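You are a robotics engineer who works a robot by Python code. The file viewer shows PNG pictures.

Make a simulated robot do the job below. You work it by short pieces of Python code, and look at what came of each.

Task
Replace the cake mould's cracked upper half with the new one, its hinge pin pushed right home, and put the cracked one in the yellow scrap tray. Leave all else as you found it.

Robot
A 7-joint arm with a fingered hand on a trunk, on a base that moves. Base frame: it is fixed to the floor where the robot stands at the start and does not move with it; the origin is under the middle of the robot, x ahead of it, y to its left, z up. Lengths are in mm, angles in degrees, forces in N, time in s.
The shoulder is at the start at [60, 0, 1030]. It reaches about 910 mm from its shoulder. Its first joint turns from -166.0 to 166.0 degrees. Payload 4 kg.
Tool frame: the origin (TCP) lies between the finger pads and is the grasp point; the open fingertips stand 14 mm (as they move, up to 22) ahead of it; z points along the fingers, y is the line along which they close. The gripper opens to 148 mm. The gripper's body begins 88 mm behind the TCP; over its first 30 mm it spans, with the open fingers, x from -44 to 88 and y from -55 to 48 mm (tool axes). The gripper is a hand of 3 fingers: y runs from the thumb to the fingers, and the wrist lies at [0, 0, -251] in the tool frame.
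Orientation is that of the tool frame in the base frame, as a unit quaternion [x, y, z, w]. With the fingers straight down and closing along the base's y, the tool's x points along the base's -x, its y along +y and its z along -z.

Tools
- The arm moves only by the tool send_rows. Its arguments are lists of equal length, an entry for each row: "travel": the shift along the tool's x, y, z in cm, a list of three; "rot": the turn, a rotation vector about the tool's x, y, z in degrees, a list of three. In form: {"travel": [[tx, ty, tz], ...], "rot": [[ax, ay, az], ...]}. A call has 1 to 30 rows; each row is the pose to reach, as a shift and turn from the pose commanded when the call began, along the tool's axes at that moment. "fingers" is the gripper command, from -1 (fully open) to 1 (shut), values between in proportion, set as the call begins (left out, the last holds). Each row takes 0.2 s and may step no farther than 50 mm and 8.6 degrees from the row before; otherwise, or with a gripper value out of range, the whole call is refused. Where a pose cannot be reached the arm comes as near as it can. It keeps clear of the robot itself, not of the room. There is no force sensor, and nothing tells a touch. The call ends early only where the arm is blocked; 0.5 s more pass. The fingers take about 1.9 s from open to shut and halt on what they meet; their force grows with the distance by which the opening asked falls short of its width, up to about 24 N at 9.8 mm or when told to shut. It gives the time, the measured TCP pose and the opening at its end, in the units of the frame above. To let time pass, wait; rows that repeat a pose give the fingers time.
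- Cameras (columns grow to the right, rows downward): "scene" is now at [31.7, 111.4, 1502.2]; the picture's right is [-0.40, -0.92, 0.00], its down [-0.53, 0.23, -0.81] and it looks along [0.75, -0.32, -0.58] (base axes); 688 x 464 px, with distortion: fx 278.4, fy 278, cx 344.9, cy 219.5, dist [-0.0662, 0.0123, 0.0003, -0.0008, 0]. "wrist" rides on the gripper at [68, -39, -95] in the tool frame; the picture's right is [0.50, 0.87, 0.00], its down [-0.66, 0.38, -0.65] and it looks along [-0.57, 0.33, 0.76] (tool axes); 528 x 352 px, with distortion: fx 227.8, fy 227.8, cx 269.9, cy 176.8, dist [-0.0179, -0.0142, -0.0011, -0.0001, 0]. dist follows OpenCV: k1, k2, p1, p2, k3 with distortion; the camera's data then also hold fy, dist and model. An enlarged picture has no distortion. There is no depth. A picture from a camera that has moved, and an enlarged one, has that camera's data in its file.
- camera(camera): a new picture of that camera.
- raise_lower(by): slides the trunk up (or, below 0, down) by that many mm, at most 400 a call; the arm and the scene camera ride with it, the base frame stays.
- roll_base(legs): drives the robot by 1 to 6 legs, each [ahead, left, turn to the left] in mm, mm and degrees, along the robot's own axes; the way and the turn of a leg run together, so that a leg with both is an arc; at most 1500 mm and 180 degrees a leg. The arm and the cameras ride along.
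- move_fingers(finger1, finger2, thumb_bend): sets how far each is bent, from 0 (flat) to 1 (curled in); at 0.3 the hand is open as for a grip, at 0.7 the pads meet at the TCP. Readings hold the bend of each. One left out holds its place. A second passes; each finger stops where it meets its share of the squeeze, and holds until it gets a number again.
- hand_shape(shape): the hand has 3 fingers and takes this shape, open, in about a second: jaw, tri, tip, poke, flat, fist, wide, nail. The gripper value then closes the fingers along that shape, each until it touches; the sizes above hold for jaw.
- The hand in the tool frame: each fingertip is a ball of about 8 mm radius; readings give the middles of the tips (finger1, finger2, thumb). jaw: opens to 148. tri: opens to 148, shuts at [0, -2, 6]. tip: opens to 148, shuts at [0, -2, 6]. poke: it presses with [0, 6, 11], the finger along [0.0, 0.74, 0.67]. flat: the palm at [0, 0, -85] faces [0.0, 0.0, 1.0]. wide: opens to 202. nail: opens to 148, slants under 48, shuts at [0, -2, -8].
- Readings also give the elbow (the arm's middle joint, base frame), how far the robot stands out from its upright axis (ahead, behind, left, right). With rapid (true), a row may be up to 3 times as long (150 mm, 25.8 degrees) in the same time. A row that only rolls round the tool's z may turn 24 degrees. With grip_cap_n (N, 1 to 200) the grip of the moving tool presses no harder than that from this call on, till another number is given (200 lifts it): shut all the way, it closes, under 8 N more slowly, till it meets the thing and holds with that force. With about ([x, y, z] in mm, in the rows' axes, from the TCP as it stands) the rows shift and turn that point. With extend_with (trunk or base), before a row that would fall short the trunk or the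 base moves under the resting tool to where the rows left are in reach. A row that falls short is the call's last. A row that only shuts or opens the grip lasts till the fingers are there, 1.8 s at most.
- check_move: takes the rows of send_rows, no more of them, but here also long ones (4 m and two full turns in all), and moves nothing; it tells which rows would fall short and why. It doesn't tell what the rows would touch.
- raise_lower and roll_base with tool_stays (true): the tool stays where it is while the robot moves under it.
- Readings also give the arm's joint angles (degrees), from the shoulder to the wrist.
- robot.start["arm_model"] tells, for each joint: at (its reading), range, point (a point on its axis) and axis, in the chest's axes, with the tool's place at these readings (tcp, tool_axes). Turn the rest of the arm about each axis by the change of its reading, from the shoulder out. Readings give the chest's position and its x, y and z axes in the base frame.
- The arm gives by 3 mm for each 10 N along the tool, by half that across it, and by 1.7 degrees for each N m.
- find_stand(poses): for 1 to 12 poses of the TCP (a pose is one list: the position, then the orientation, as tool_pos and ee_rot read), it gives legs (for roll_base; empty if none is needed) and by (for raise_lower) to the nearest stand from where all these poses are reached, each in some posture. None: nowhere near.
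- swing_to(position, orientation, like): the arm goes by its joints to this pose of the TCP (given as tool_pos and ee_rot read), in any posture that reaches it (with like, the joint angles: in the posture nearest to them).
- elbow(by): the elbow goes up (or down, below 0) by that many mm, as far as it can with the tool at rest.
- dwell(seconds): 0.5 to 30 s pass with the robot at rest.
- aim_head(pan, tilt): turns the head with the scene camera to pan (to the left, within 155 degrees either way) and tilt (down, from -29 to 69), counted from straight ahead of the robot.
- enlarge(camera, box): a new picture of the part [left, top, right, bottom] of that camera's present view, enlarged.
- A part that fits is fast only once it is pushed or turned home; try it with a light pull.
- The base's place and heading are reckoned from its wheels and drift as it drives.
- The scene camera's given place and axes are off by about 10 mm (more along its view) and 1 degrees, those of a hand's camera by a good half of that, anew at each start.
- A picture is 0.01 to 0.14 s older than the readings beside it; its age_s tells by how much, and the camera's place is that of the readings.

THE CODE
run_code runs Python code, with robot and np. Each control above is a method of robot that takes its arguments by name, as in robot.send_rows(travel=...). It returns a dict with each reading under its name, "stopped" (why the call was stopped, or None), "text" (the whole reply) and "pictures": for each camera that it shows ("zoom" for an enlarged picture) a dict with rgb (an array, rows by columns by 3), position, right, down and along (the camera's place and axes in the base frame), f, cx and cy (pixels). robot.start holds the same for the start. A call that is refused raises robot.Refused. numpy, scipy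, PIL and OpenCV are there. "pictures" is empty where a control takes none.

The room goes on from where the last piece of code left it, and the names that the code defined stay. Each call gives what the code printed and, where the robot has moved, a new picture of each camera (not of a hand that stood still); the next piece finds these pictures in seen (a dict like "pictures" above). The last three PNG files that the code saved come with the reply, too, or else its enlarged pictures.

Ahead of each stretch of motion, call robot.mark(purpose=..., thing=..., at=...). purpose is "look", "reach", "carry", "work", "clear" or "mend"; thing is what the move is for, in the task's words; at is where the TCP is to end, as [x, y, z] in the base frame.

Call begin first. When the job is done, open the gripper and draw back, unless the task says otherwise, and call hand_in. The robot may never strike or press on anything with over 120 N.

Request:
begin()

```text
The code runs in /workdir/runs/start0.
time: 0.0
tool_pos: [65.5, -317.3, 1065.5]
ee_rot: [0.0, 1.0, -0.001, 0.0]
grip_width: 147.7
shape: jaw
bend: [0.3, 0.3, 0.3]
fingertips: [[70.9, 41.1, 5.5], [-71.2, 41.8, 5.8], [0.4, -82.5, 6.1]]
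joint angles: [-1.1, -30.8, -65.4, 112.6, -28.0, 82.3, -146.8]
elbow: [-98.9, -38.5, 1324.2]
trunk travel left (down, up): [-465.0, 125.0]
robot x, y, heading: [1.0, 0.8, -0.0]
stands out: [261.0, 285.0, 308.0, 408.0]
chest position: [-0.0, 0.5, 1030.2]
chest axes: [[1.0, 0.0, 0.0001], [0.0, 1.0, 0.0], [-0.0001, 0.0, 1.0]]
head pan, tilt: [-23.3, 35.5]
at 0 s; pictures: scene, wrist
```

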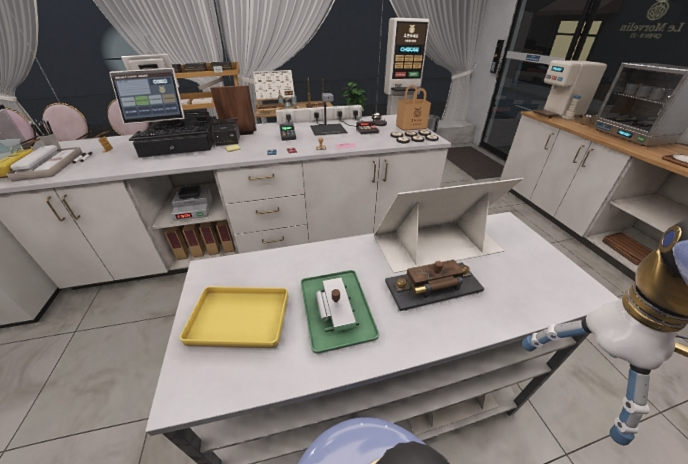

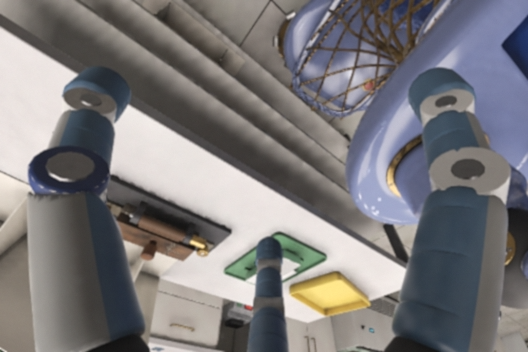

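```python
from PIL import Image
import json
print({k:v for k,v in robot.start.items() if k not in('pictures','text')})
for k,p in robot.start['pictures'].items():
    print(k,{a:b for a,b in p.items() if a!='rgb'})
z1=robot.enlarge(camera='scene',box=[375,235,495,325])
z2=robot.enlarge(camera='scene',box=[285,265,405,355])
z3=robot.enlarge(camera='scene',box=[340,160,560,330])
for z in (z1,z2,z3):
    p=z['pictures']['zoom']; print({a:b for a,b in p.items() if a!='rgb'},p['rgb'].shape)
```

```text
{'stopped': None, 'time': 0.0, 'tool_pos': [65.5, -317.3, 1065.5], 'ee_rot': [0.0, 1.0, -0.001, 0.0], 'grip_width': 147.7, 'shape': 'jaw', 'bend': [0.3, 0.3, 0.3], 'fingertips': [[70.9, 41.1, 5.5], [-71.2, 41.8, 5.8], [0.4, -82.5, 6.1]], 'joint angles': [-1.1, -30.8, -65.4, 112.6, -28.0, 82.3, -146.8], 'elbow': [-98.9, -38.5, 1324.2], 'trunk travel left (down, up)': [-465.0, 125.0], 'robot x, y, heading': [1.0, 0.8, -0.0], 'stands out': [261.0, 285.0, 308.0, 408.0], 'chest position': [-0.0, 0.5, 1030.2], 'chest axes': [[1.0, 0.0, 0.0001], [0.0, 1.0, 0.0], [-0.0001, 0.0, 1.0]], 'head pan, tilt': [-23.3, 35.5], 'arm_model': {'at': [-1.1, -30.76, -65.4, 112.57, -27.98, 82.34, -146.81], 'range': [[-164.0, 164.0], [-84.0, 118.0], [-147.0, 147.0], [2.0, 147.0], [-164.0, 164.0], [-115.0, 115.0], [-172.0, 172.0]], 'point': [[60.1, 0.0, -161.7], [60.1, 0.0, 0.2], [8.5, -1.0, 87.0], [-98.3, -36.3, 297.2], [-54.1, -135.1, 315.4], [65.2, -317.4, 286.1], [65.2, -317.4, 216.1]], 'axis': [[-0.0001, 0.0, -1.0], [-0.0192, 0.9998, 0.0], [-0.5113, -0.0098, 0.8594], [0.7732, 0.4312, 0.4649], [0.5427, -0.8293, -0.1333], [0.8368, 0.5475, 0.0], [0.0, -0.0001, -1.0]], 'slides': [False, False, False, False, False, False, False], 'tcp': [65.2, -317.4, 35.4], 'tool_axes': [[-1.0, -0.0001, 0.0], [-0.0001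, 1.0, -0.0001], [0.0, -0.0001, -1.0]]}}
scene {'position': array([  31.7,  111.4, 1502.2]), 'right': array([-0.3953, -0.9185,  0.    ]), 'down': array([-0.5339,  0.2298, -0.8137]), 'along': array([ 0.7475, -0.3217, -0.5812]), 'f': 278.4, 'cx': 344.9, 'cy': 219.5, 'fy': 278.0, 'dist': array([-0.0662,  0.0123,  0.0003, -0.0008,  0.    ]), 'model': 'radial', 'age_s': 0.048}
wrist {'position': array([  -2.1, -356.7, 1158.9]), 'right': array([-5.012e-01,  8.654e-01, -3.000e-04]), 'down': array([0.6549, 0.3795, 0.6535]), 'along': array([ 0.5656,  0.3273, -0.757 ]), 'f': 227.8, 'cx': 269.9, 'cy': 176.8, 'fy': 227.8, 'dist': array([-0.0179, -0.0142, -0.0011, -0.0001,  0.    ]), 'model': 'radial', 'age_s': 0.048}
{'position': array([  31.7,  111.4, 1502.2]), 'right': array([-0.3953, -0.9185,  0.    ]), 'down': array([-0.5339,  0.2298, -0.8137]), 'along': array([ 0.7475, -0.3217, -0.5812]), 'f': 1371.2, 'cx': -111.0, 'cy': -76.9, 'age_s': 0.048} (459, 688, 3)
{'position': array([  31.7,  111.4, 1502.2]), 'right': array([-0.3953, -0.9185,  0.    ]), 'down': array([-0.5339,  0.2298, -0.8137]), 'along': array([ 0.7475, -0.3217, -0.5812]), 'f': 1378.2, 'cx': 342.9, 'cy': -225.9, 'age_s': 0.048} (459, 688, 3)
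{'position': array([  31.7,  111.4, 1502.2]), 'right': array([-0.3953, -0.9185,  0.    ]), 'down': array([-0.5339,  0.2298, -0.8137]), 'along': array([ 0.7475, -0.3217, -0.5812]), 'f': 715.7, 'cx': 59.5, 'cy': 159.9, 'age_s': 0.048} (459, 688, 3)
at 0 s; pictures: 002_zoom.png, 003_zoom.png, 004_zoom.png
```

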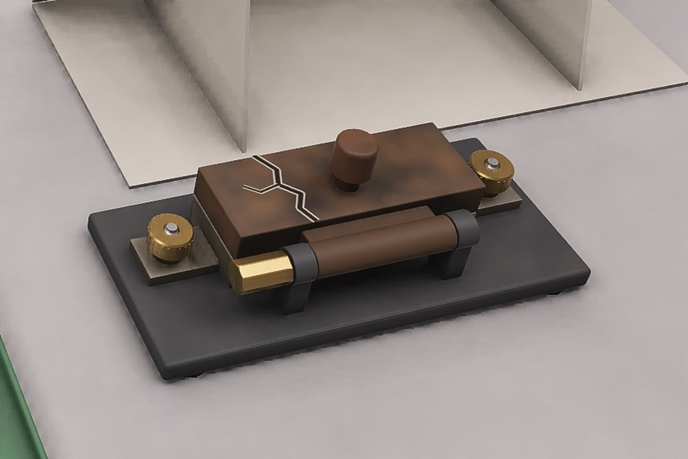

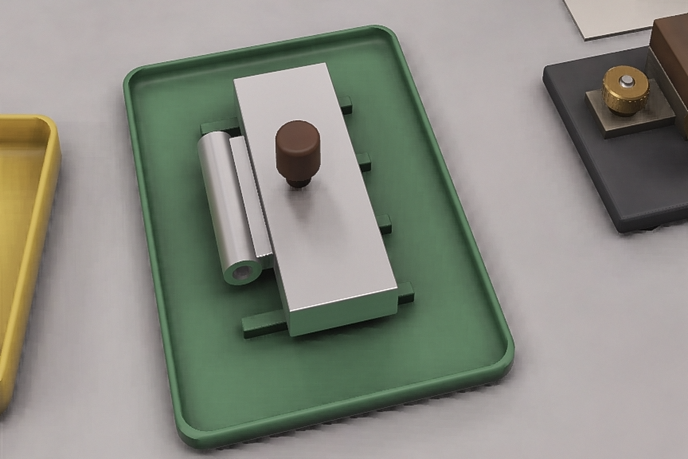

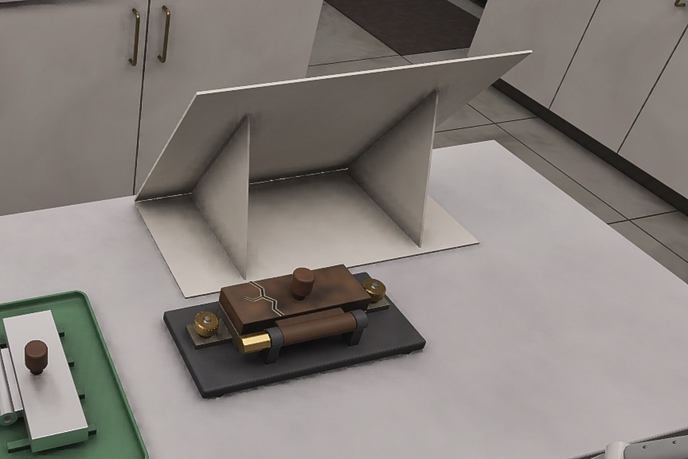

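```python
import cv2
from scipy.spatial.transform import Rotation as Rot
np.set_printoptions(precision=2,suppress=True)
def ray(p,u,v):
    if 'dist' in p and p.get('dist') is not None:
        K=np.array([[p['f'],0,p['cx']],[0,p.get('fy',p['f']),p['cy']],[0,0,1]])
        x,y=cv2.undistortPoints(np.array([[[u,v]]],float),K,np.array(p['dist'],float))[0,0]
    else:
        x=(u-p['cx'])/p['f'];y=(v-p['cy'])/p['f']
    d=x*np.array(p['right'])+y*np.array(p['down'])+np.array(p['along'])
    return np.array(p['position'],float),d/np.linalg.norm(d)
def proj(p,X):
    X=np.atleast_2d(np.array(X,float))-np.array(p['position'])
    c=np.stack([X@p['right'],X@p['down'],X@p['along']],1)
    if 'dist' in p and p.get('dist') is not None:
        K=np.array([[p['f'],0,p['cx']],[0,p.get('fy',p['f']),p['cy']],[0,0,1]])
        return cv2.projectPoints(c,np.zeros(3),np.zeros(3),K,np.array(p['dist'],float))[0][:,0]
    return np.stack([c[:,0]/c[:,2]*p['f']+p['cx'],c[:,1]/c[:,2]*p['f']+p['cy']],1)
def onz(p,u,v,z):
    o,d=ray(p,u,v);return o+d*(z-o[2])/d[2]
def tri(*obs):
    A=np.zeros((3,3));b=np.zeros(3);rs=[]
    for p,u,v in obs:
        o,d=ray(p,u,v);M=np.eye(3)-np.outer(d,d);A+=M;b+=M@o;rs.append((o,M))
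    X=np.linalg.solve(A,b)
    return X,[float(np.linalg.norm(M@(X-o))) for o,M in rs]
def zoom(cam,box):
    return robot.enlarge(camera=cam,box=box)['pictures']['zoom']
Z1=z1['pictures']['zoom'];Z2=z2['pictures']['zoom'];Z3=z3['pictures']['zoom']
W1=zoom('wrist',[95,165,245,275])
W2=zoom('wrist',[215,215,385,325])
Z4=zoom('scene',[165,270,305,365])
for p in (W1,W2,Z4): print({a:b for a,b in p.items() if a!='rgb'},p['rgb'].shape)
```

```text
{'position': array([  -2.1, -356.7, 1158.9]), 'right': array([-0.5 ,  0.87, -0.  ]), 'down': array([0.65, 0.38, 0.65]), 'along': array([ 0.57,  0.33, -0.76]), 'f': 715.2, 'cx': 584.6, 'cy': 37.0, 'age_s': 0.048} (354, 528, 3)
{'position': array([  -2.1, -356.7, 1158.9]), 'right': array([-0.5 ,  0.87, -0.  ]), 'down': array([0.65, 0.38, 0.65]), 'along': array([ 0.57,  0.33, -0.76]), 'f': 693.6, 'cx': 169.5, 'cy': -112.1, 'age_s': 0.048} (354, 528, 3)
{'position': array([  31.7,  111.4, 1502.2]), 'right': array([-0.4 , -0.92,  0.  ]), 'down': array([-0.53,  0.23, -0.81]), 'along': array([ 0.75, -0.32, -0.58]), 'f': 1261.2, 'cx': 859.3, 'cy': -229.8, 'age_s': 0.048} (459, 688, 3)
at 0 s; pictures: 005_zoom.png, 006_zoom.png, 007_zoom.png
```

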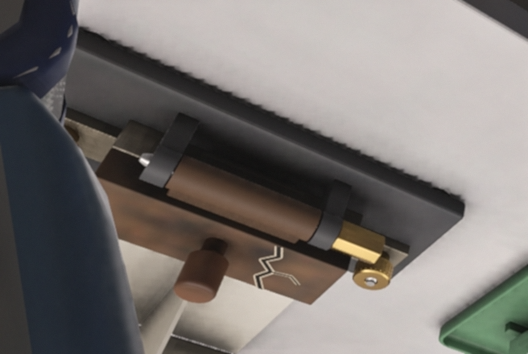

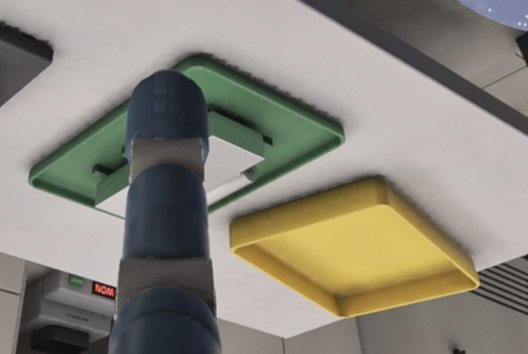

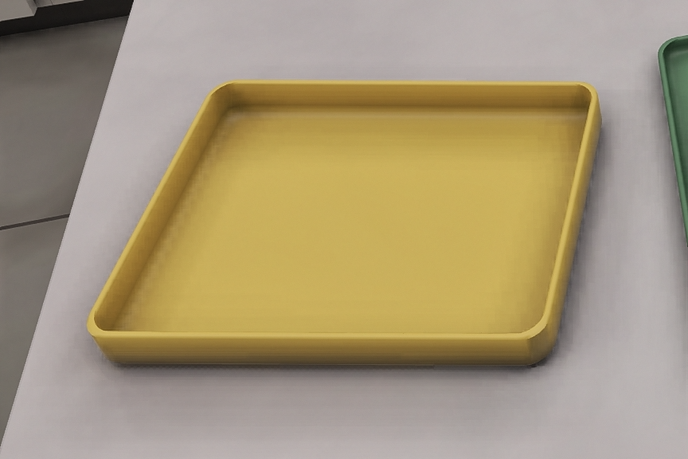

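```python
print('knob',tri((Z1,355,141),(W1,195,291)))
print('stud',tri((Z1,171,228),(W1,370,281)))
print('plate corner',tri((Z1,163,368),(W1,463,211)))
print('far left top',tri((Z1,198,168),(W1,310,304)))
print('near left top',tri((Z1,241,238),(W1,347,268)))
print('pin head end',tri((Z1,236,277),(W1,382,250)))
print('yellow near right rim',tri((Z4,540,333),(W2,384,205)))
print('yellow near left rim',tri((Z4,92,330),(W2,478,283)))
print('green near right',tri((Z2,510,368),(W2,190,62)))
def save(img,name,s=1):
    im=Image.fromarray(img)
    if s!=1: im=im.resize((int(im.width*s),int(im.height*s)),Image.LANCZOS)
    im.save(name)
A=zoom('scene',[390,250,475,307]); B=zoom('wrist',[120,190,220,257]); C=zoom('scene',[300,275,385,332])
```

```text
knob (array([ 449.89, -361.25,  938.48]), [1.0778671256753392, 1.077867125675392])
stud (array([ 471.27, -257.5 ,  890.03]), [0.19329698900404677, 0.19329698900378073])
plate corner (array([ 410.69, -218.17,  854.7 ]), [0.445887167344372, 0.445887167344418])
far left top (array([ 494.23, -289.14,  905.15]), [0.19417629261811853, 0.19417629261814978])
near left top (array([ 438.76, -281.09,  904.29]), [0.4106420059182066, 0.41064200591817757])
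pin head end (array([ 420.51, -266.08,  896.82]), [1.1950741801663436, 1.1950741801663114])
yellow near right rim (array([437.56, 120.01, 874.4 ]), [0.7023260388502497, 0.702326038850388])
yellow near left rim (array([534.47, 338.72, 870.73]), [0.4076984468705528, 0.407698446870449])
green near right (array([ 363.27, -124.28,  851.64]), [3.8483960586012533, 3.8483960586010824])
at 0 s; pictures: 008_zoom.png, 009_zoom.png, 010_zoom.png
```

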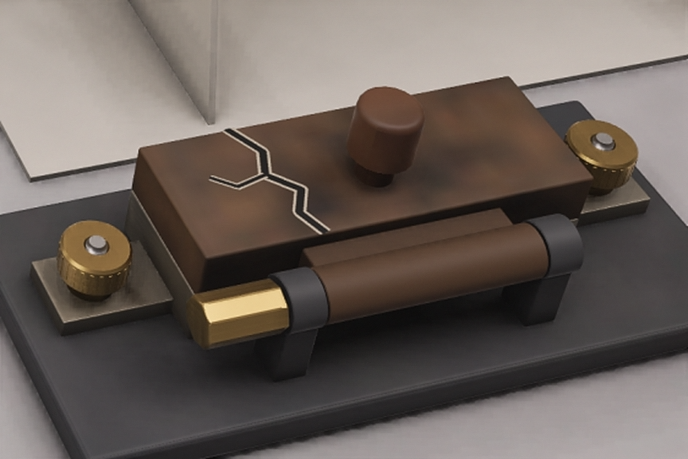

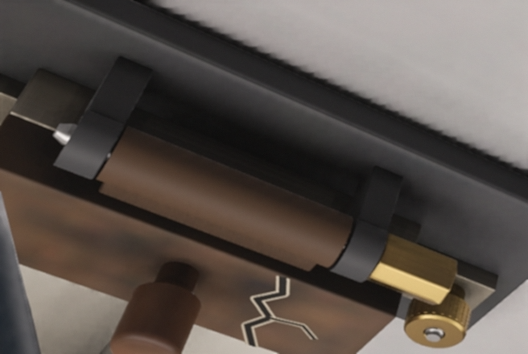

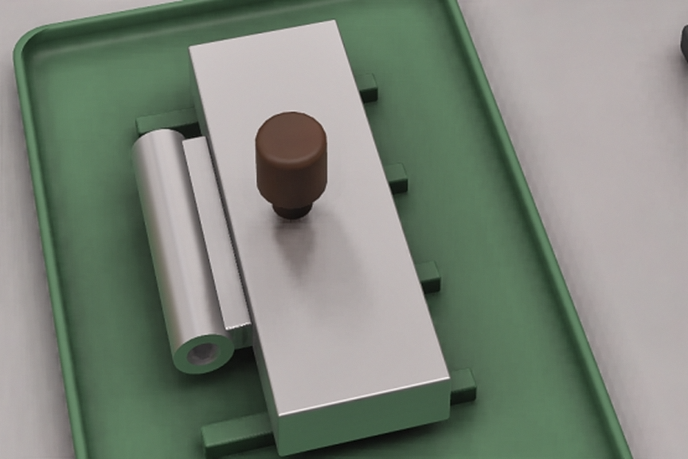

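```python
D=zoom('scene',[405,272,445,299]); E=zoom('wrist',[170,222,215,252]); F=zoom('wrist',[115,195,160,225])
for p in (A,B,C,D,E,F): print({a:b for a,b in p.items() if a in('f','cx','cy')},p['rgb'].shape)
for nm,uv in dict(fl=(140,148),fr=(509,77),nr=(591,180),nl=(205,258)).items():
    print(nm,onz(A,*uv,904.7))
```

```text
{'f': 2166.7, 'cx': -349.6, 'cy': -238.3} (459, 688, 3)
{'f': 1175.0, 'cx': 785.5, 'cy': -67.5} (354, 528, 3)
{'f': 2191.2, 'cx': 362.9, 'cy': -438.7} (459, 688, 3)
{'f': 3755.6, 'cx': -749.3, 'cy': -672.2} (459, 688, 3)
{'f': 2638.5, 'cx': 1165.7, 'cy': -525.0} (354, 528, 3)
{'f': 2584.1, 'cx': 1780.9, 'cy': -204.9} (354, 528, 3)
fl [ 494.86 -290.3   904.7 ]
fr [ 469.96 -445.64  904.7 ]
nr [ 414.35 -435.74  904.7 ]
nl [ 439.61 -281.05  904.7 ]
at 0 s; pictures: 011_zoom.png, 012_zoom.png, 013_zoom.png
```

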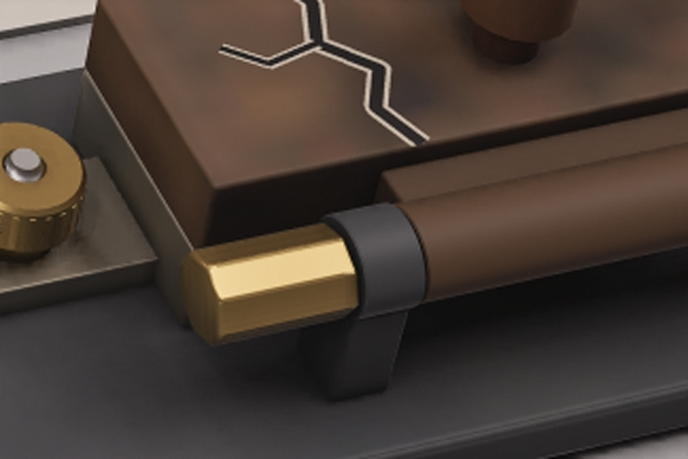

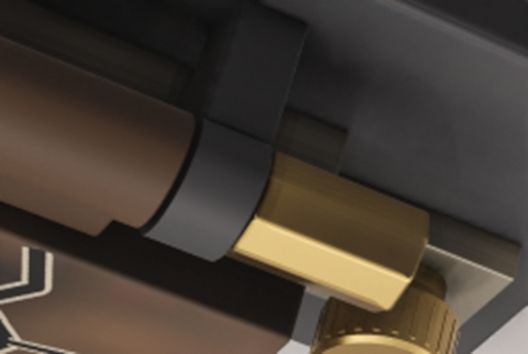

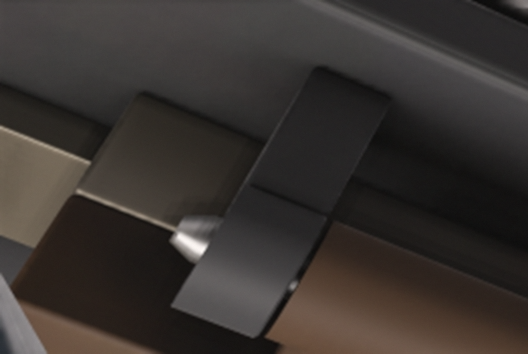

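```python
def crop(p,box,s,name,gamma=1.0,pts=None,lines=None,grid=0):
    im=Image.fromarray((255*(p['rgb']/255.)**gamma).astype(np.uint8)).crop(box)
    im=im.resize((int(im.width*s),int(im.height*s)),Image.BICUBIC)
    from PIL import ImageDraw
    d=ImageDraw.Draw(im)
    T=lambda q:((q[0]+.5-box[0])*s,(q[1]+.5-box[1])*s)
    if grid:
        for x in range((box[0]//grid+1)*grid,box[2],grid):
            d.line([T((x,box[1])),T((x,box[1]+6/s))],fill=(255,255,0)); d.text((T((x,0))[0]+2,6),str(x),fill=(255,255,0))
        for y in range((box[1]//grid+1)*grid,box[3],grid):
            d.line([T((box[0],y)),T((box[0]+6/s,y))],fill=(255,255,0)); d.text((8,T((0,y))[1]-4),str(y),fill=(255,255,0))
    if lines is not None:
        for L in lines:
            q=proj(p,L); d.line([T(a) for a in q],fill=(0,255,0),width=1)
    if pts is not None:
        for q in proj(p,pts):
            x,y=T(q); d.ellipse([x-3,y-3,x+3,y+3],outline=(255,0,0))
    im.save(name)
crop(D,(160,180,460,420),3,'a.png',0.7,grid=20)
crop(E,(120,80,460,340),3,'b.png',0.7,grid=20)
```

```text
at 0 s; pictures: a.png, b.png
```

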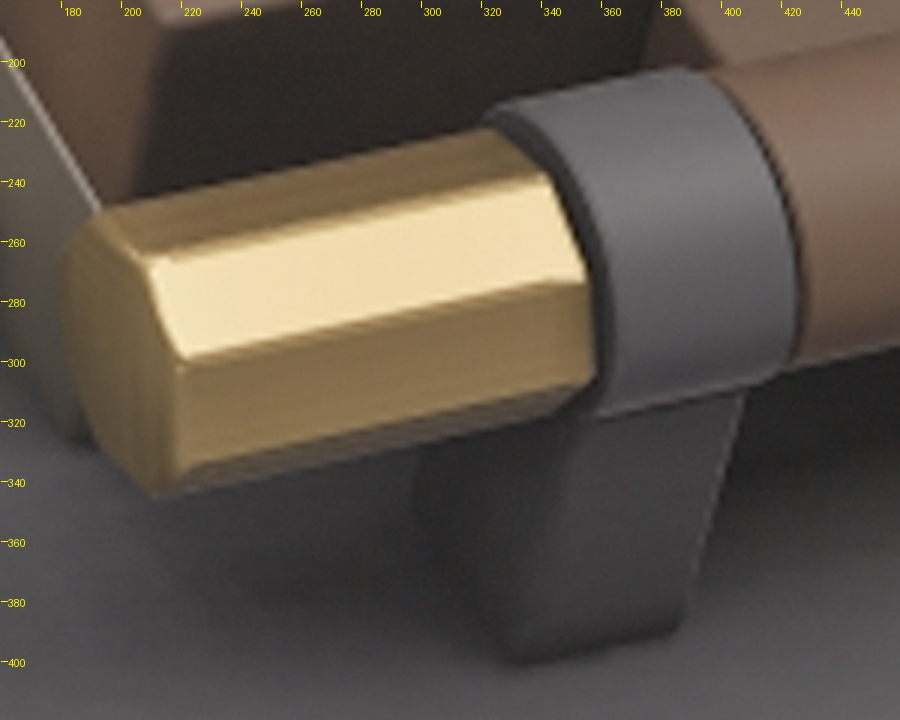

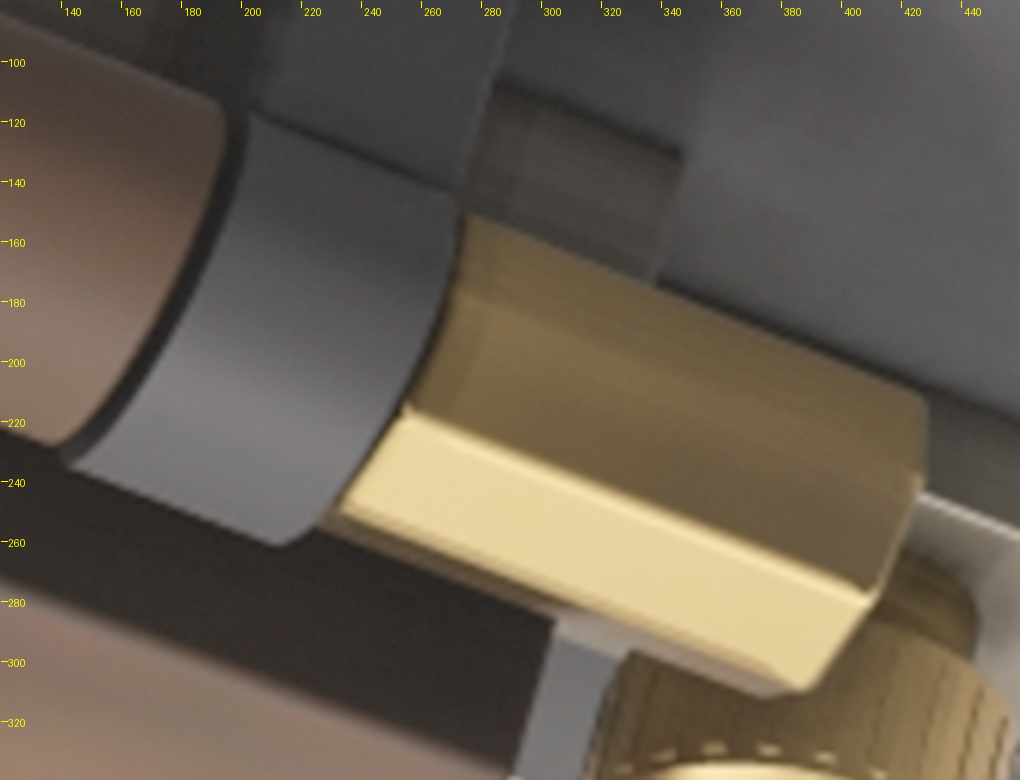

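```python
th=np.radians(9.2)
U=np.array([np.sin(th),np.cos(th),0]);V=np.array([np.cos(th),-np.sin(th),0]);Zv=np.array([0,0,1.])
O=np.array([454.7,-363.2,0])
M=lambda u,v,z:O+u*U+v*V+z*Zv
toM=lambda X:np.array([(X-O)@U,(X-O)@V,X[2]])
# octagon vertices on outer end face
for nm,a,b in [('bright lower outer',(221,299),(409,279)),('bright upper outer',(209,266),(389,308)),('lower',(221,336),(426,240)),('bright lower inner',(354,272),(255,217)),('bright upper inner',(341,238),(233,249))]:
    X,r=tri((D,*a),(E,*b)); print(nm,toM(X),r)
```

```text
bright lower outer [ 88.66 -53.48 902.32] [0.04968480913610533, 0.049684809136044464]
bright upper outer [ 88.74 -47.23 905.04] [0.1448236159091865, 0.14482361590926524]
lower [ 89.04 -56.74 895.63] [0.42385238754582205, 0.42385238754600285]
bright lower inner [ 59.28 -53.61 902.22] [0.0460704785115758, 0.04607047851156156]
bright upper inner [ 59.31 -47.04 905.12] [0.04568846894985279, 0.04568846894975442]
at 0 s; pictures: none, as the robot has not moved
```

```python
Hh=zoom('scene',[500,280,688,464])
def pose(r): return np.array(r['tool_pos'],float),Rot.from_quat(r['ee_rot']).as_matrix()
p0,R0=pose(robot.start)
tips=np.array(robot.start['fingertips'])@R0.T+p0
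print(tips, proj(Hh,tips))
crop(Hh,(0,0,688,459),1.4,'a.png',0.8,pts=np.vstack([tips,p0]),grid=50)
S0=robot.start['pictures']['scene']; Wr0=robot.start['pictures']['wrist']
crop(Wr0,(0,0,528,352),2,'b.png',0.8,pts=np.vstack([tips,p0]),grid=50)
def circ(u,v,z,R,n=32,ph=0): return np.array([M(u,v+R*np.cos(a+ph),z+R*np.sin(a+ph)) for a in np.linspace(0,2*np.pi,n+1)])
def box(u0,u1,v0,v1,z0,z1,M=M):
    L=[[M(u0,v0,z),M(u1,v0,z),M(u1,v1,z),M(u0,v1,z),M(u0,v0,z)] for z in (z0,z1)]
    L+=[[M(u,v,z0),M(u,v,z1)] for u in(u0,u1) for v in (v0,v1)]
    return [np.array(l) for l in L]
av,az=-47.1,895.6
lines=[circ(u,av,az,11.5) for u in (59,46,-45,-58)]+[circ(u,av,az,9.7,8) for u in (59,89)]+box(-78.5,78.5,-28.1,28.1,886,904.7)
crop(A,(0,0,688,459),1.5,'c.png',0.7,lines=lines,grid=50)
for uv in [(147,432),(617,297),(190,262),(511,212)]: print(onz(S0,*uv,843),toM(onz(S0,*uv,843)))
```

```text
[[  -5.4  -276.21 1059.92]
 [ 136.7  -275.51 1059.62]
 [  65.1  -399.81 1059.57]] [[429.55 368.91]
 [204.33 150.88]
 [413.85 173.  ]]
[356.08 408.22 843.  ] [ 745.73 -220.68  843.  ]
[ 173.11 -859.43  843.  ] [-534.87 -198.63  843.  ]
[858.98 330.73 843.  ] [749.64 288.13 843.  ]
[ 645.96 -938.72  843.  ] [-537.54  280.82  843.  ]
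at 0 s; pictures: a.png, b.png, c.png
```

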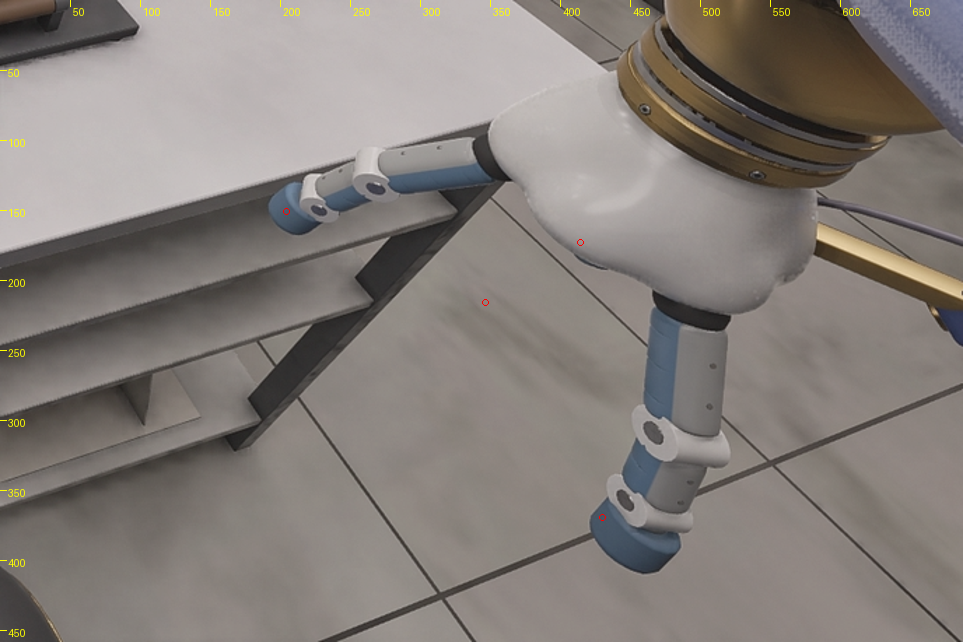

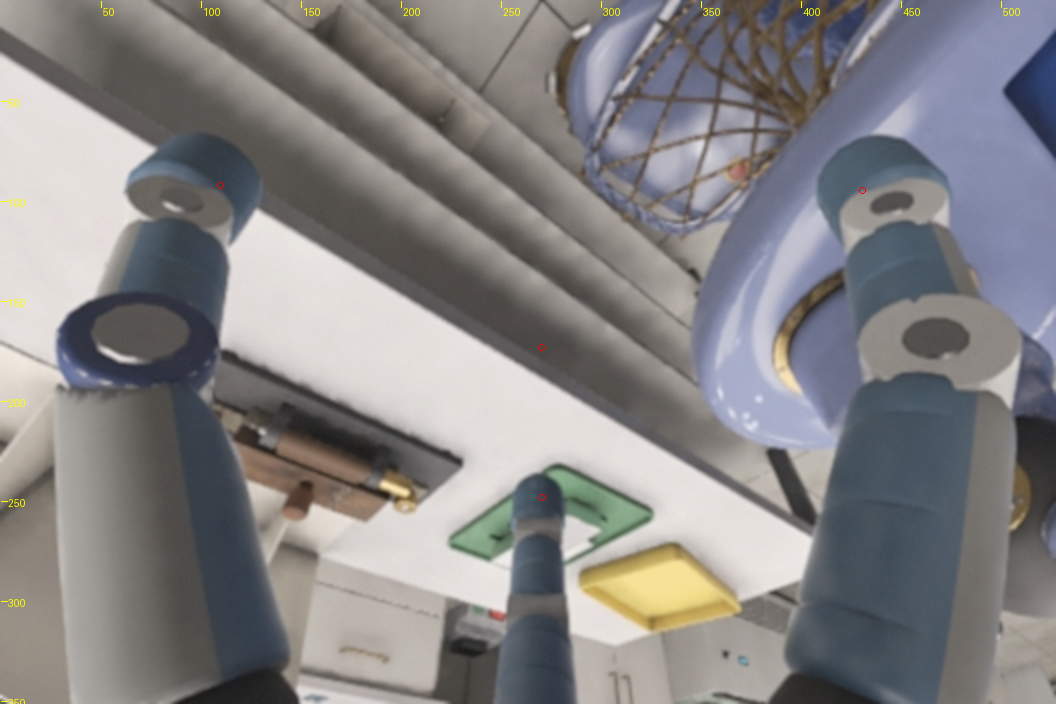

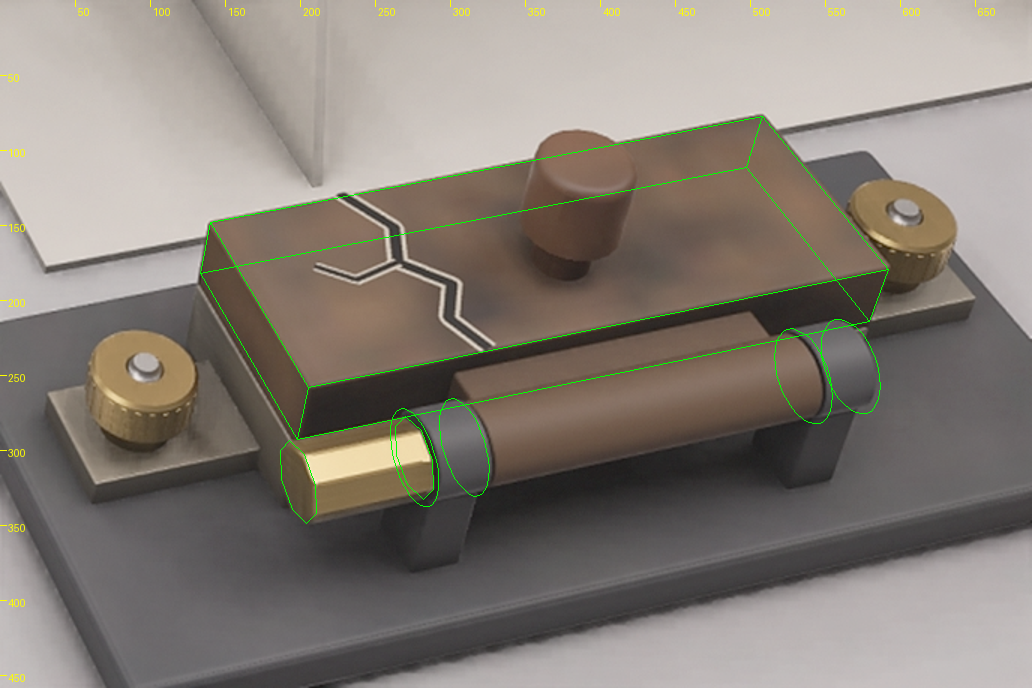

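```python
G=zoom('wrist',[60,200,240,320]); Hs=zoom('scene',[365,170,530,280]); Gt=zoom('scene',[300,340,420,420]); Gw=zoom('wrist',[200,140,320,220])
crop(G,(0,0,528,354),1.8,'a.png',0.8,grid=50)
crop(Gt,(0,0,688,459),1.4,'b.png',0.8,grid=50)
crop(Gw,(0,0,528,354),1.8,'c.png',0.8,grid=50)
def Rpin(al,U=U,V=V):
    a=np.radians(al); z=np.sin(a)*V-np.cos(a)*Zv; y=np.cos(a)*V+np.sin(a)*Zv
    return np.stack([U,y,z],1)
def rel(pc,Rc,p,R): return list((Rc.T@(p-pc))/10), list(Rot.from_matrix(Rc.T@R).as_rotvec(degrees=True))
def chk(poses,pc=None,Rc=None):
    pc=p0 if pc is None else pc; Rc=R0 if Rc is None else Rc
    rows=[rel(pc,Rc,p,R) for p,R in poses]
    r=robot.check_move(travel=[a for a,b in rows],rot=[b for a,b in rows]); return r
Rg=Rpin(55); pin_t=np.array([0,-11.7,9.7])
pg=M(76.5,av,az)-Rg@pin_t
r=chk([(pg-70*Rg[:,2]+30*Zv,Rg),(pg,Rg),(pg+135*U,Rg),(M(160,-130,853),Rpin(-9))])
print(r['text'])
print(robot.find_stand(poses=[list(p)+list(Rot.from_matrix(R).as_quat()) for p,R in [(pg-70*Rg[:,2]+30*Zv,Rg),(pg,Rg),(pg+135*U,Rg),(M(160,-130,853),Rpin(-9)),(np.array([580,170,900.]),Rpin(0))]])['text'])
```

```text
would fall short: row 3, 4 (row 3: joint 4 at its end (1 is at the shoulder); short by 85.0 mm and 0.0 degrees; another posture of the arm reaches the last pose; with extend_with the robot looks for a place from which the rows are in reach)
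fingertips at the last pose, as now bent (base frame): [[402.0, -120.0, 841.0], [379.0, -261.0, 841.0], [271.0, -171.0, 860.0]]
legs: [[0.0, 75.0, 0.0]]
by: 0.0
at 0 s; pictures: scene, wrist, a.png, b.png, c.png
```

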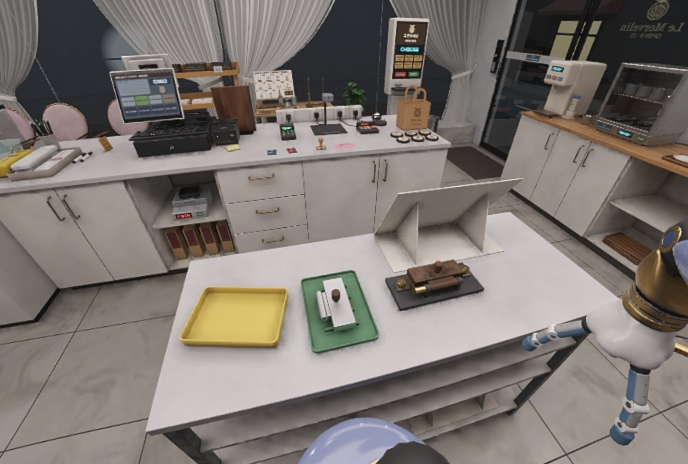

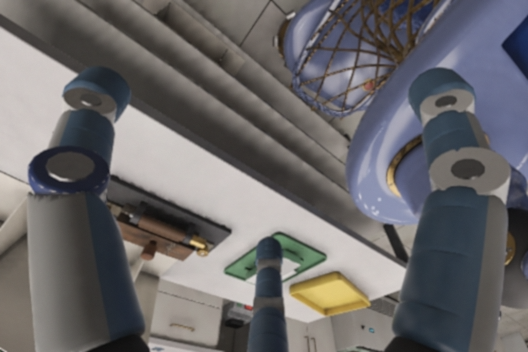

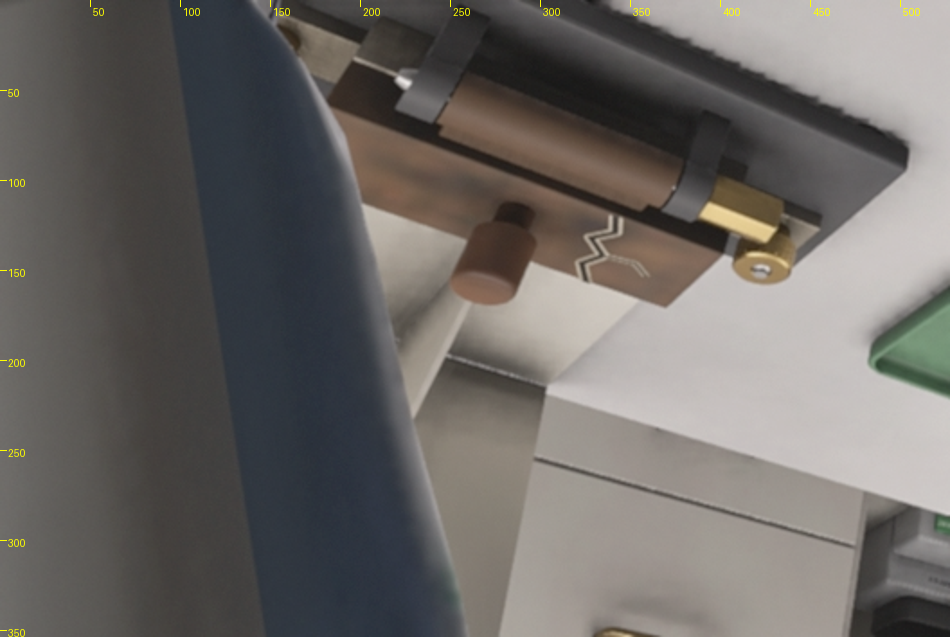

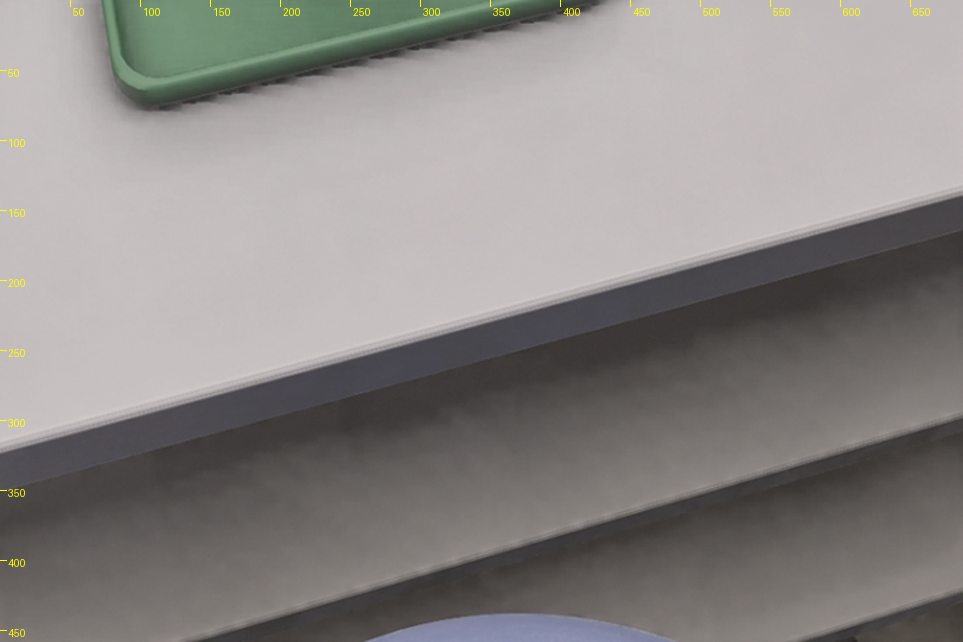

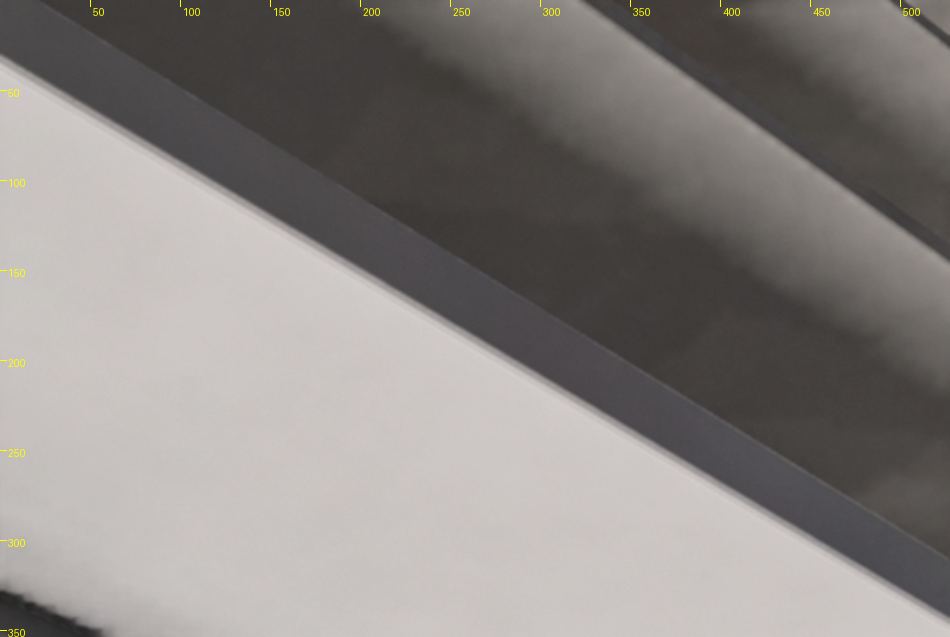

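```python
def plane(p,a,b):
    o,d1=ray(p,*a);_,d2=ray(p,*b);n=np.cross(d1,d2);return n/np.linalg.norm(n),o
n,o=plane(Gw,(2,32),(526,344))
for uv in [(2,319),(686,136)]:
    o2,d=ray(Gt,*uv);X=o2+d*((o-o2)@n)/(d@n);print('edge',X,toM(X))
print('stand far-left',toM(tri((Z3,136,201),(G,304,214))[0]))
zt=845
for nm,uv in dict(nl=(183,297),nr=(480,243),fl=(136,201)).items(): print('stand',nm,toM(onz(Z3,*uv,zt)))
# board's top-left corner lies in the vertical plane of the sheet's left edge
a=onz(Z3,183,297,zt);b=onz(Z3,136,201,zt);nn=np.cross(b-a,Zv);o2,d=ray(Z3,197,92);X=o2+d*((a-o2)@nn)/(d@nn);print('board top',toM(X))
for z in (872,876,880):
    P=[onz(C,*uv,z) for uv in [(190,46),(335,20),(450,378),(278,415)]]
    print(z,[np.round(np.linalg.norm(P[i]-P[(i+1)%4]),1) for i in range(4)],np.mean(P,0),np.degrees(np.arctan2(*(P[0]-P[3]+P[1]-P[2])[[1,0]])))
print('new corner',tri((C,278,415),(W2,265,156)))
print('yellow',[onz(Z4,*uv,873) for uv in [(90,333),(222,82),(598,85),(540,337)]])
am=robot.start['arm_model']
def fk(q,chest=np.array([0,0.5,1030.2])):
    T=np.eye(4);pts=[]
    for i in range(7):
        pt=np.array(am['point'][i]);ax=np.array(am['axis'][i]);ax=ax/np.linalg.norm(ax)
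        pts.append((T@np.r_[pt,1])[:3]+chest)
        Ri=Rot.from_rotvec(ax*np.radians(q[i]-am['at'][i])).as_matrix();Ti=np.eye(4);Ti[:3,:3]=Ri;Ti[:3,3]=pt-Ri@pt;T=T@Ti
    return (T@np.r_[am['tcp'],1])[:3]+chest,T[:3,:3]@np.array(am['tool_axes']).T,np.array(pts)
for q4 in (2,30,60,90,120,147):
    q=np.array(am['at']);q[3]=q4;_,_,pts=fk(q);print(q4,np.linalg.norm(pts[5]-pts[1]))
```

```text
edge [304.36 104.7  851.38] [ 437.84 -223.22  851.38]
edge [ 256.7  -187.33  850.71] [ 141.95 -223.57  850.71]
stand far-left [ 97.21 264.07 849.28]
stand nl [ 99.22  76.61 845.  ]
stand nr [-330.05   71.55  845.  ]
stand fl [ 93.58 271.57 845.  ]
board top [  98.19  112.25 1118.72]
872 [np.float64(56.2), np.float64(159.7), np.float64(57.1), np.float64(159.8)] [494.98 -67.6  872.  ] -9.317940128083139
876 [np.float64(55.8), np.float64(158.7), np.float64(56.7), np.float64(158.8)] [492.04 -66.46 876.  ] -9.317940128083137
880 [np.float64(55.5), np.float64(157.7), np.float64(56.4), np.float64(157.8)] [489.09 -65.33 880.  ] -9.317940128083139
new corner (array([417.43, -25.2 , 877.04]), [0.3989058191828487, 0.3989058191828173])
yellow [array([531.68, 338.68, 873.  ]), array([687.35, 271.64, 873.  ]), array([590.17,  52.  , 873.  ]), array([435.47, 120.78, 873.  ])]
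2 661.0722302148837
30 656.333570169624
60 608.0604834593177
90 518.3729970650395
120 393.399151828164
147 257.7980673824263
at 0 s; pictures: none, as the robot has not moved
```

```python
def Rdown(yaw):
    a=np.radians(yaw);x=np.array([np.cos(a),np.sin(a),0]);z=-Zv;return np.stack([x,np.cross(z,x),z],1)
Rg=Rpin(52); pg=M(76.5,av,az)-Rg@pin_t
seq1=[(pg-70*Rg[:,2]+30*Zv,Rg),(pg,Rg),(pg+70*U,Rg),(pg+145*U,Rg),(M(170,-130,858),Rpin(-9)),(np.array([450,-361,980.]),Rdown(141)),(np.array([450,-361,925.]),Rdown(141))]
seq2=[(np.array([450,-361,980.]),Rdown(141)),(np.array([500,-100,990.]),Rdown(120)),(np.array([555,195,960.]),Rdown(100)),(np.array([555,195,890.]),Rdown(100)),(np.array([490,-60,960.]),Rdown(55)),(np.array([490,-60,900.]),Rdown(55))]
for sh in [(-40,60,0),(-60,60,0),(-60,40,0),(-30,90,0),(-60,60,60),(-80,30,60)]:
    s=np.array(sh,float)
    print(sh,'|',chk([(p-s,R) for p,R in seq1])['text'].split('\n')[0],'|',chk([(p-s,R) for p,R in seq2])['text'].split('\n')[0])
```

```text
(-40, 60, 0) | every row is in reach | every row is in reach
(-60, 60, 0) | every row is in reach | every row is in reach
(-60, 40, 0) | every row is in reach | every row is in reach
(-30, 90, 0) | every row is in reach | every row is in reach
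(-60, 60, 60) | every row is in reach | every row is in reach
(-80, 30, 60) | every row is in reach | every row is in reach
at 0 s; pictures: scene, wrist
```

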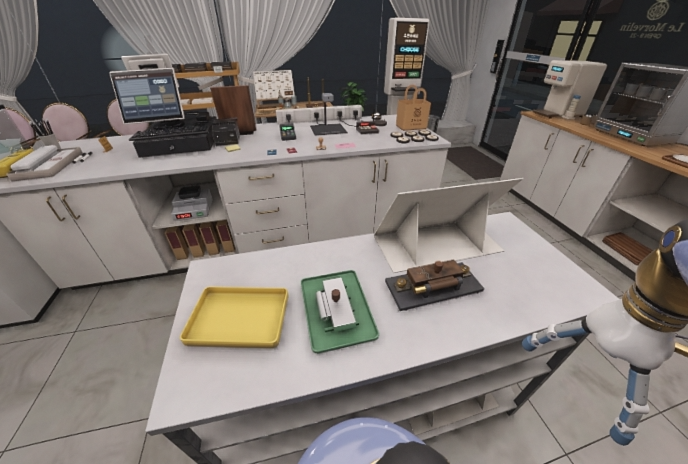

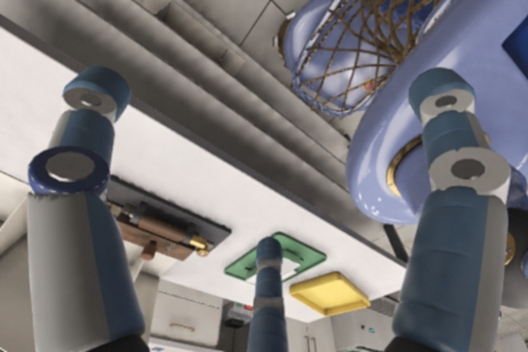

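```python
def show(r):
    for k in ('stopped','time','tool_pos','ee_rot','grip_width','bend','fingertips','joint angles','elbow','robot x, y, heading','chest position'):
        if k in r: print(k,r[k],end='; ')
    print()
robot.mark(purpose='reach',thing='hinge pin',at=[10,-267,1065])
r=robot.roll_base(legs=[[-55,50,0]]); show(r); last=r
def snap(cam):
    r=robot.camera(camera=cam); return r['pictures'][cam]
def zoomat(cam,X,w,base=None):
    b=base or snap(cam); c=proj(b,X)[0]; H,W=b['rgb'].shape[:2]; h=w*H/W
    x0=int(round(np.clip(c[0]-w/2,0,W-w)));y0=int(round(np.clip(c[1]-h/2,0,H-h)))
    return zoom(cam,[x0,y0,x0+int(w),min(H,y0+int(round(h)))])
rr=robot.camera(camera='scene'); print(rr.keys())
S1=rr['pictures']['scene']; Wr1=snap('wrist')
A1=zoomat('scene',M(0,-10,890),100,S1); B1=zoomat('wrist',M(0,-10,890),110,Wr1); C1=zoomat('scene',[490,-66,880],100,S1)
```

```text
stopped None; time 1.9; tool_pos [12.3, -267.8, 1065.5]; ee_rot [-0.001, 1.0, -0.001, 0.0]; grip_width 147.7; bend [0.3, 0.3, 0.3]; fingertips [[70.9, 41.1, 5.5], [-71.2, 41.8, 5.8], [0.4, -82.5, 6.1]]; joint angles [0.9, -28.6, -65.4, 112.6, -26.1, 81.1, -149.0]; elbow [-140.4, 18.5, 1330.7]; robot x, y, heading [-55.5, 48.4, -0.1]; chest position [-54.5, 50.1, 1028.8]; 
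dict_keys(['stopped', 'text', 'taken', 'pictures'])
at 2 s; pictures: scene, wrist, 038_zoom.png, 039_zoom.png, 040_zoom.png
```

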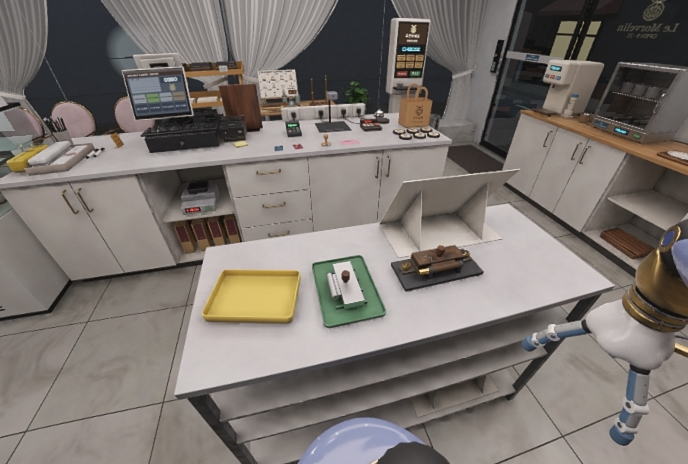

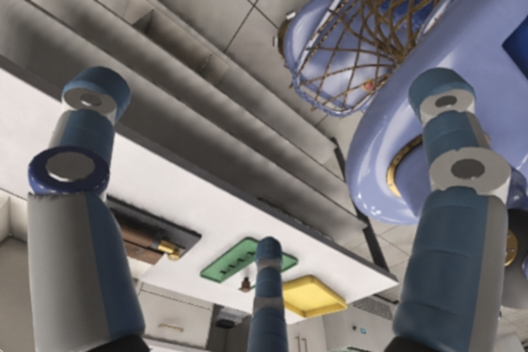

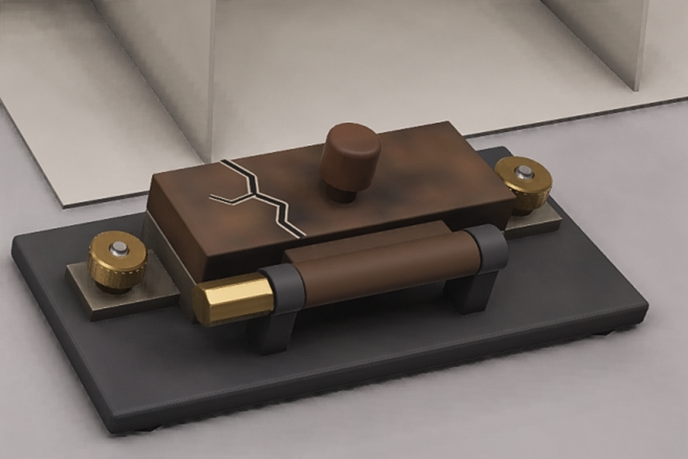

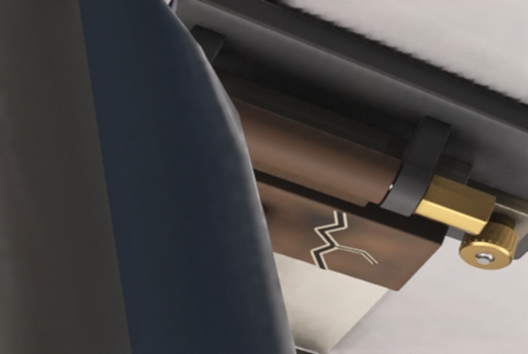

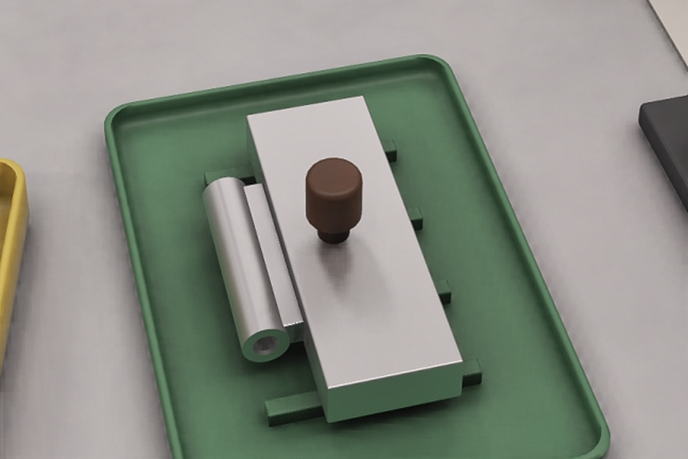

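```python
from scipy.spatial.transform import Slerp
from scipy.interpolate import CubicSpline
pc,Rc=pose(last)
def plan(way,vmax=30,wmax=7.0,ease=True,nmin=1):
    """rows through waypoints [(p,R),...] from the commanded pose; corners are lightly rounded"""
    P=[pc]+[np.array(w[0],float) for w in way];Rs=[Rc]+[w[1] for w in way]
    seg=[max(np.linalg.norm(P[i+1]-P[i])/vmax,np.degrees(Rot.from_matrix(Rs[i].T@Rs[i+1]).magnitude())/wmax,1e-3) for i in range(len(way))]
    s=np.r_[0,np.cumsum(seg)];sl=Slerp(s,Rot.from_matrix(np.array(Rs)))
    n=max(nmin,int(np.ceil(s[-1]+(1.0 if ease and s[-1]>1.5 else 0))))
    w=np.ones(n)
    if ease and n>=3: w[0]=w[-1]=0.5
    t=np.minimum(np.cumsum(w)/w.sum()*s[-1],s[-1])
    return [(np.array([np.interp(x,s,np.array(P)[:,k]) for k in range(3)]),sl(x).as_matrix()) for x in t]
def send(poses,**kw):
    global pc,Rc,last
    assert len(poses)<=30,len(poses)
    rows=[rel(pc,Rc,p,R) for p,R in poses]
    r=robot.send_rows(travel=[[float(x) for x in a] for a,b in rows],rot=[[float(x) for x in b] for a,b in rows],**kw)
    last=r
    if r['stopped']: print('STOPPED',r['text']); pc,Rc=pose(r)
    else: pc,Rc=poses[-1]
    pm,Rm=pose(r); print('err',pm-pc,Rot.from_matrix(Rm@Rc.T).as_rotvec(degrees=True)); show(r)
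    return r
def go(way,vmax=30,wmax=7.0,nmin=1,**kw): return send(plan(way,vmax,wmax,nmin=nmin),**kw)
Rg=Rpin(52); pg=M(76.5,av,az)-Rg@pin_t
w1=(pg-110*Rpin(35)[:,2]+10*Zv,Rpin(35))
print(w1[0]); print(chk(plan([w1]),pc,Rc)['text'])
robot.mark(purpose='reach',thing='hinge pin',at=[float(x) for x in pg])
r=go([w1],fingers=0.0)
views={}
views['w1']=(pose(r),snap('wrist'))
Wa=zoomat('wrist',M(0,-10,890),260,views['w1'][1])
```

```text
[ 357.72 -270.   1010.9 ]
every row is in reach
fingertips at the last pose, as now bent (base frame): [[406.0, -206.0, 1029.0], [383.0, -346.0, 1029.0], [295.0, -260.0, 959.0]]
err [ 0.98  0.2  -1.5 ] [0.59 0.19 0.11]
stopped None; time 5.6; tool_pos [358.7, -269.8, 1009.4]; ee_rot [0.727, 0.618, 0.197, 0.224]; grip_width 73.5; bend [0.5, 0.5, 0.5]; fingertips [[39.6, 23.6, 5.9], [-39.6, 22.8, 6.1], [0.1, -45.4, 6.7]]; joint angles [-64.9, -14.2, -112.5, 116.3, 18.0, 33.0, -54.9]; elbow [-3.1, -51.8, 1351.1]; robot x, y, heading [-55.3, 48.2, -0.1]; chest position [-52.4, 50.3, 1029.9];
at 6 s; pictures: scene, wrist, 045_zoom.png
```

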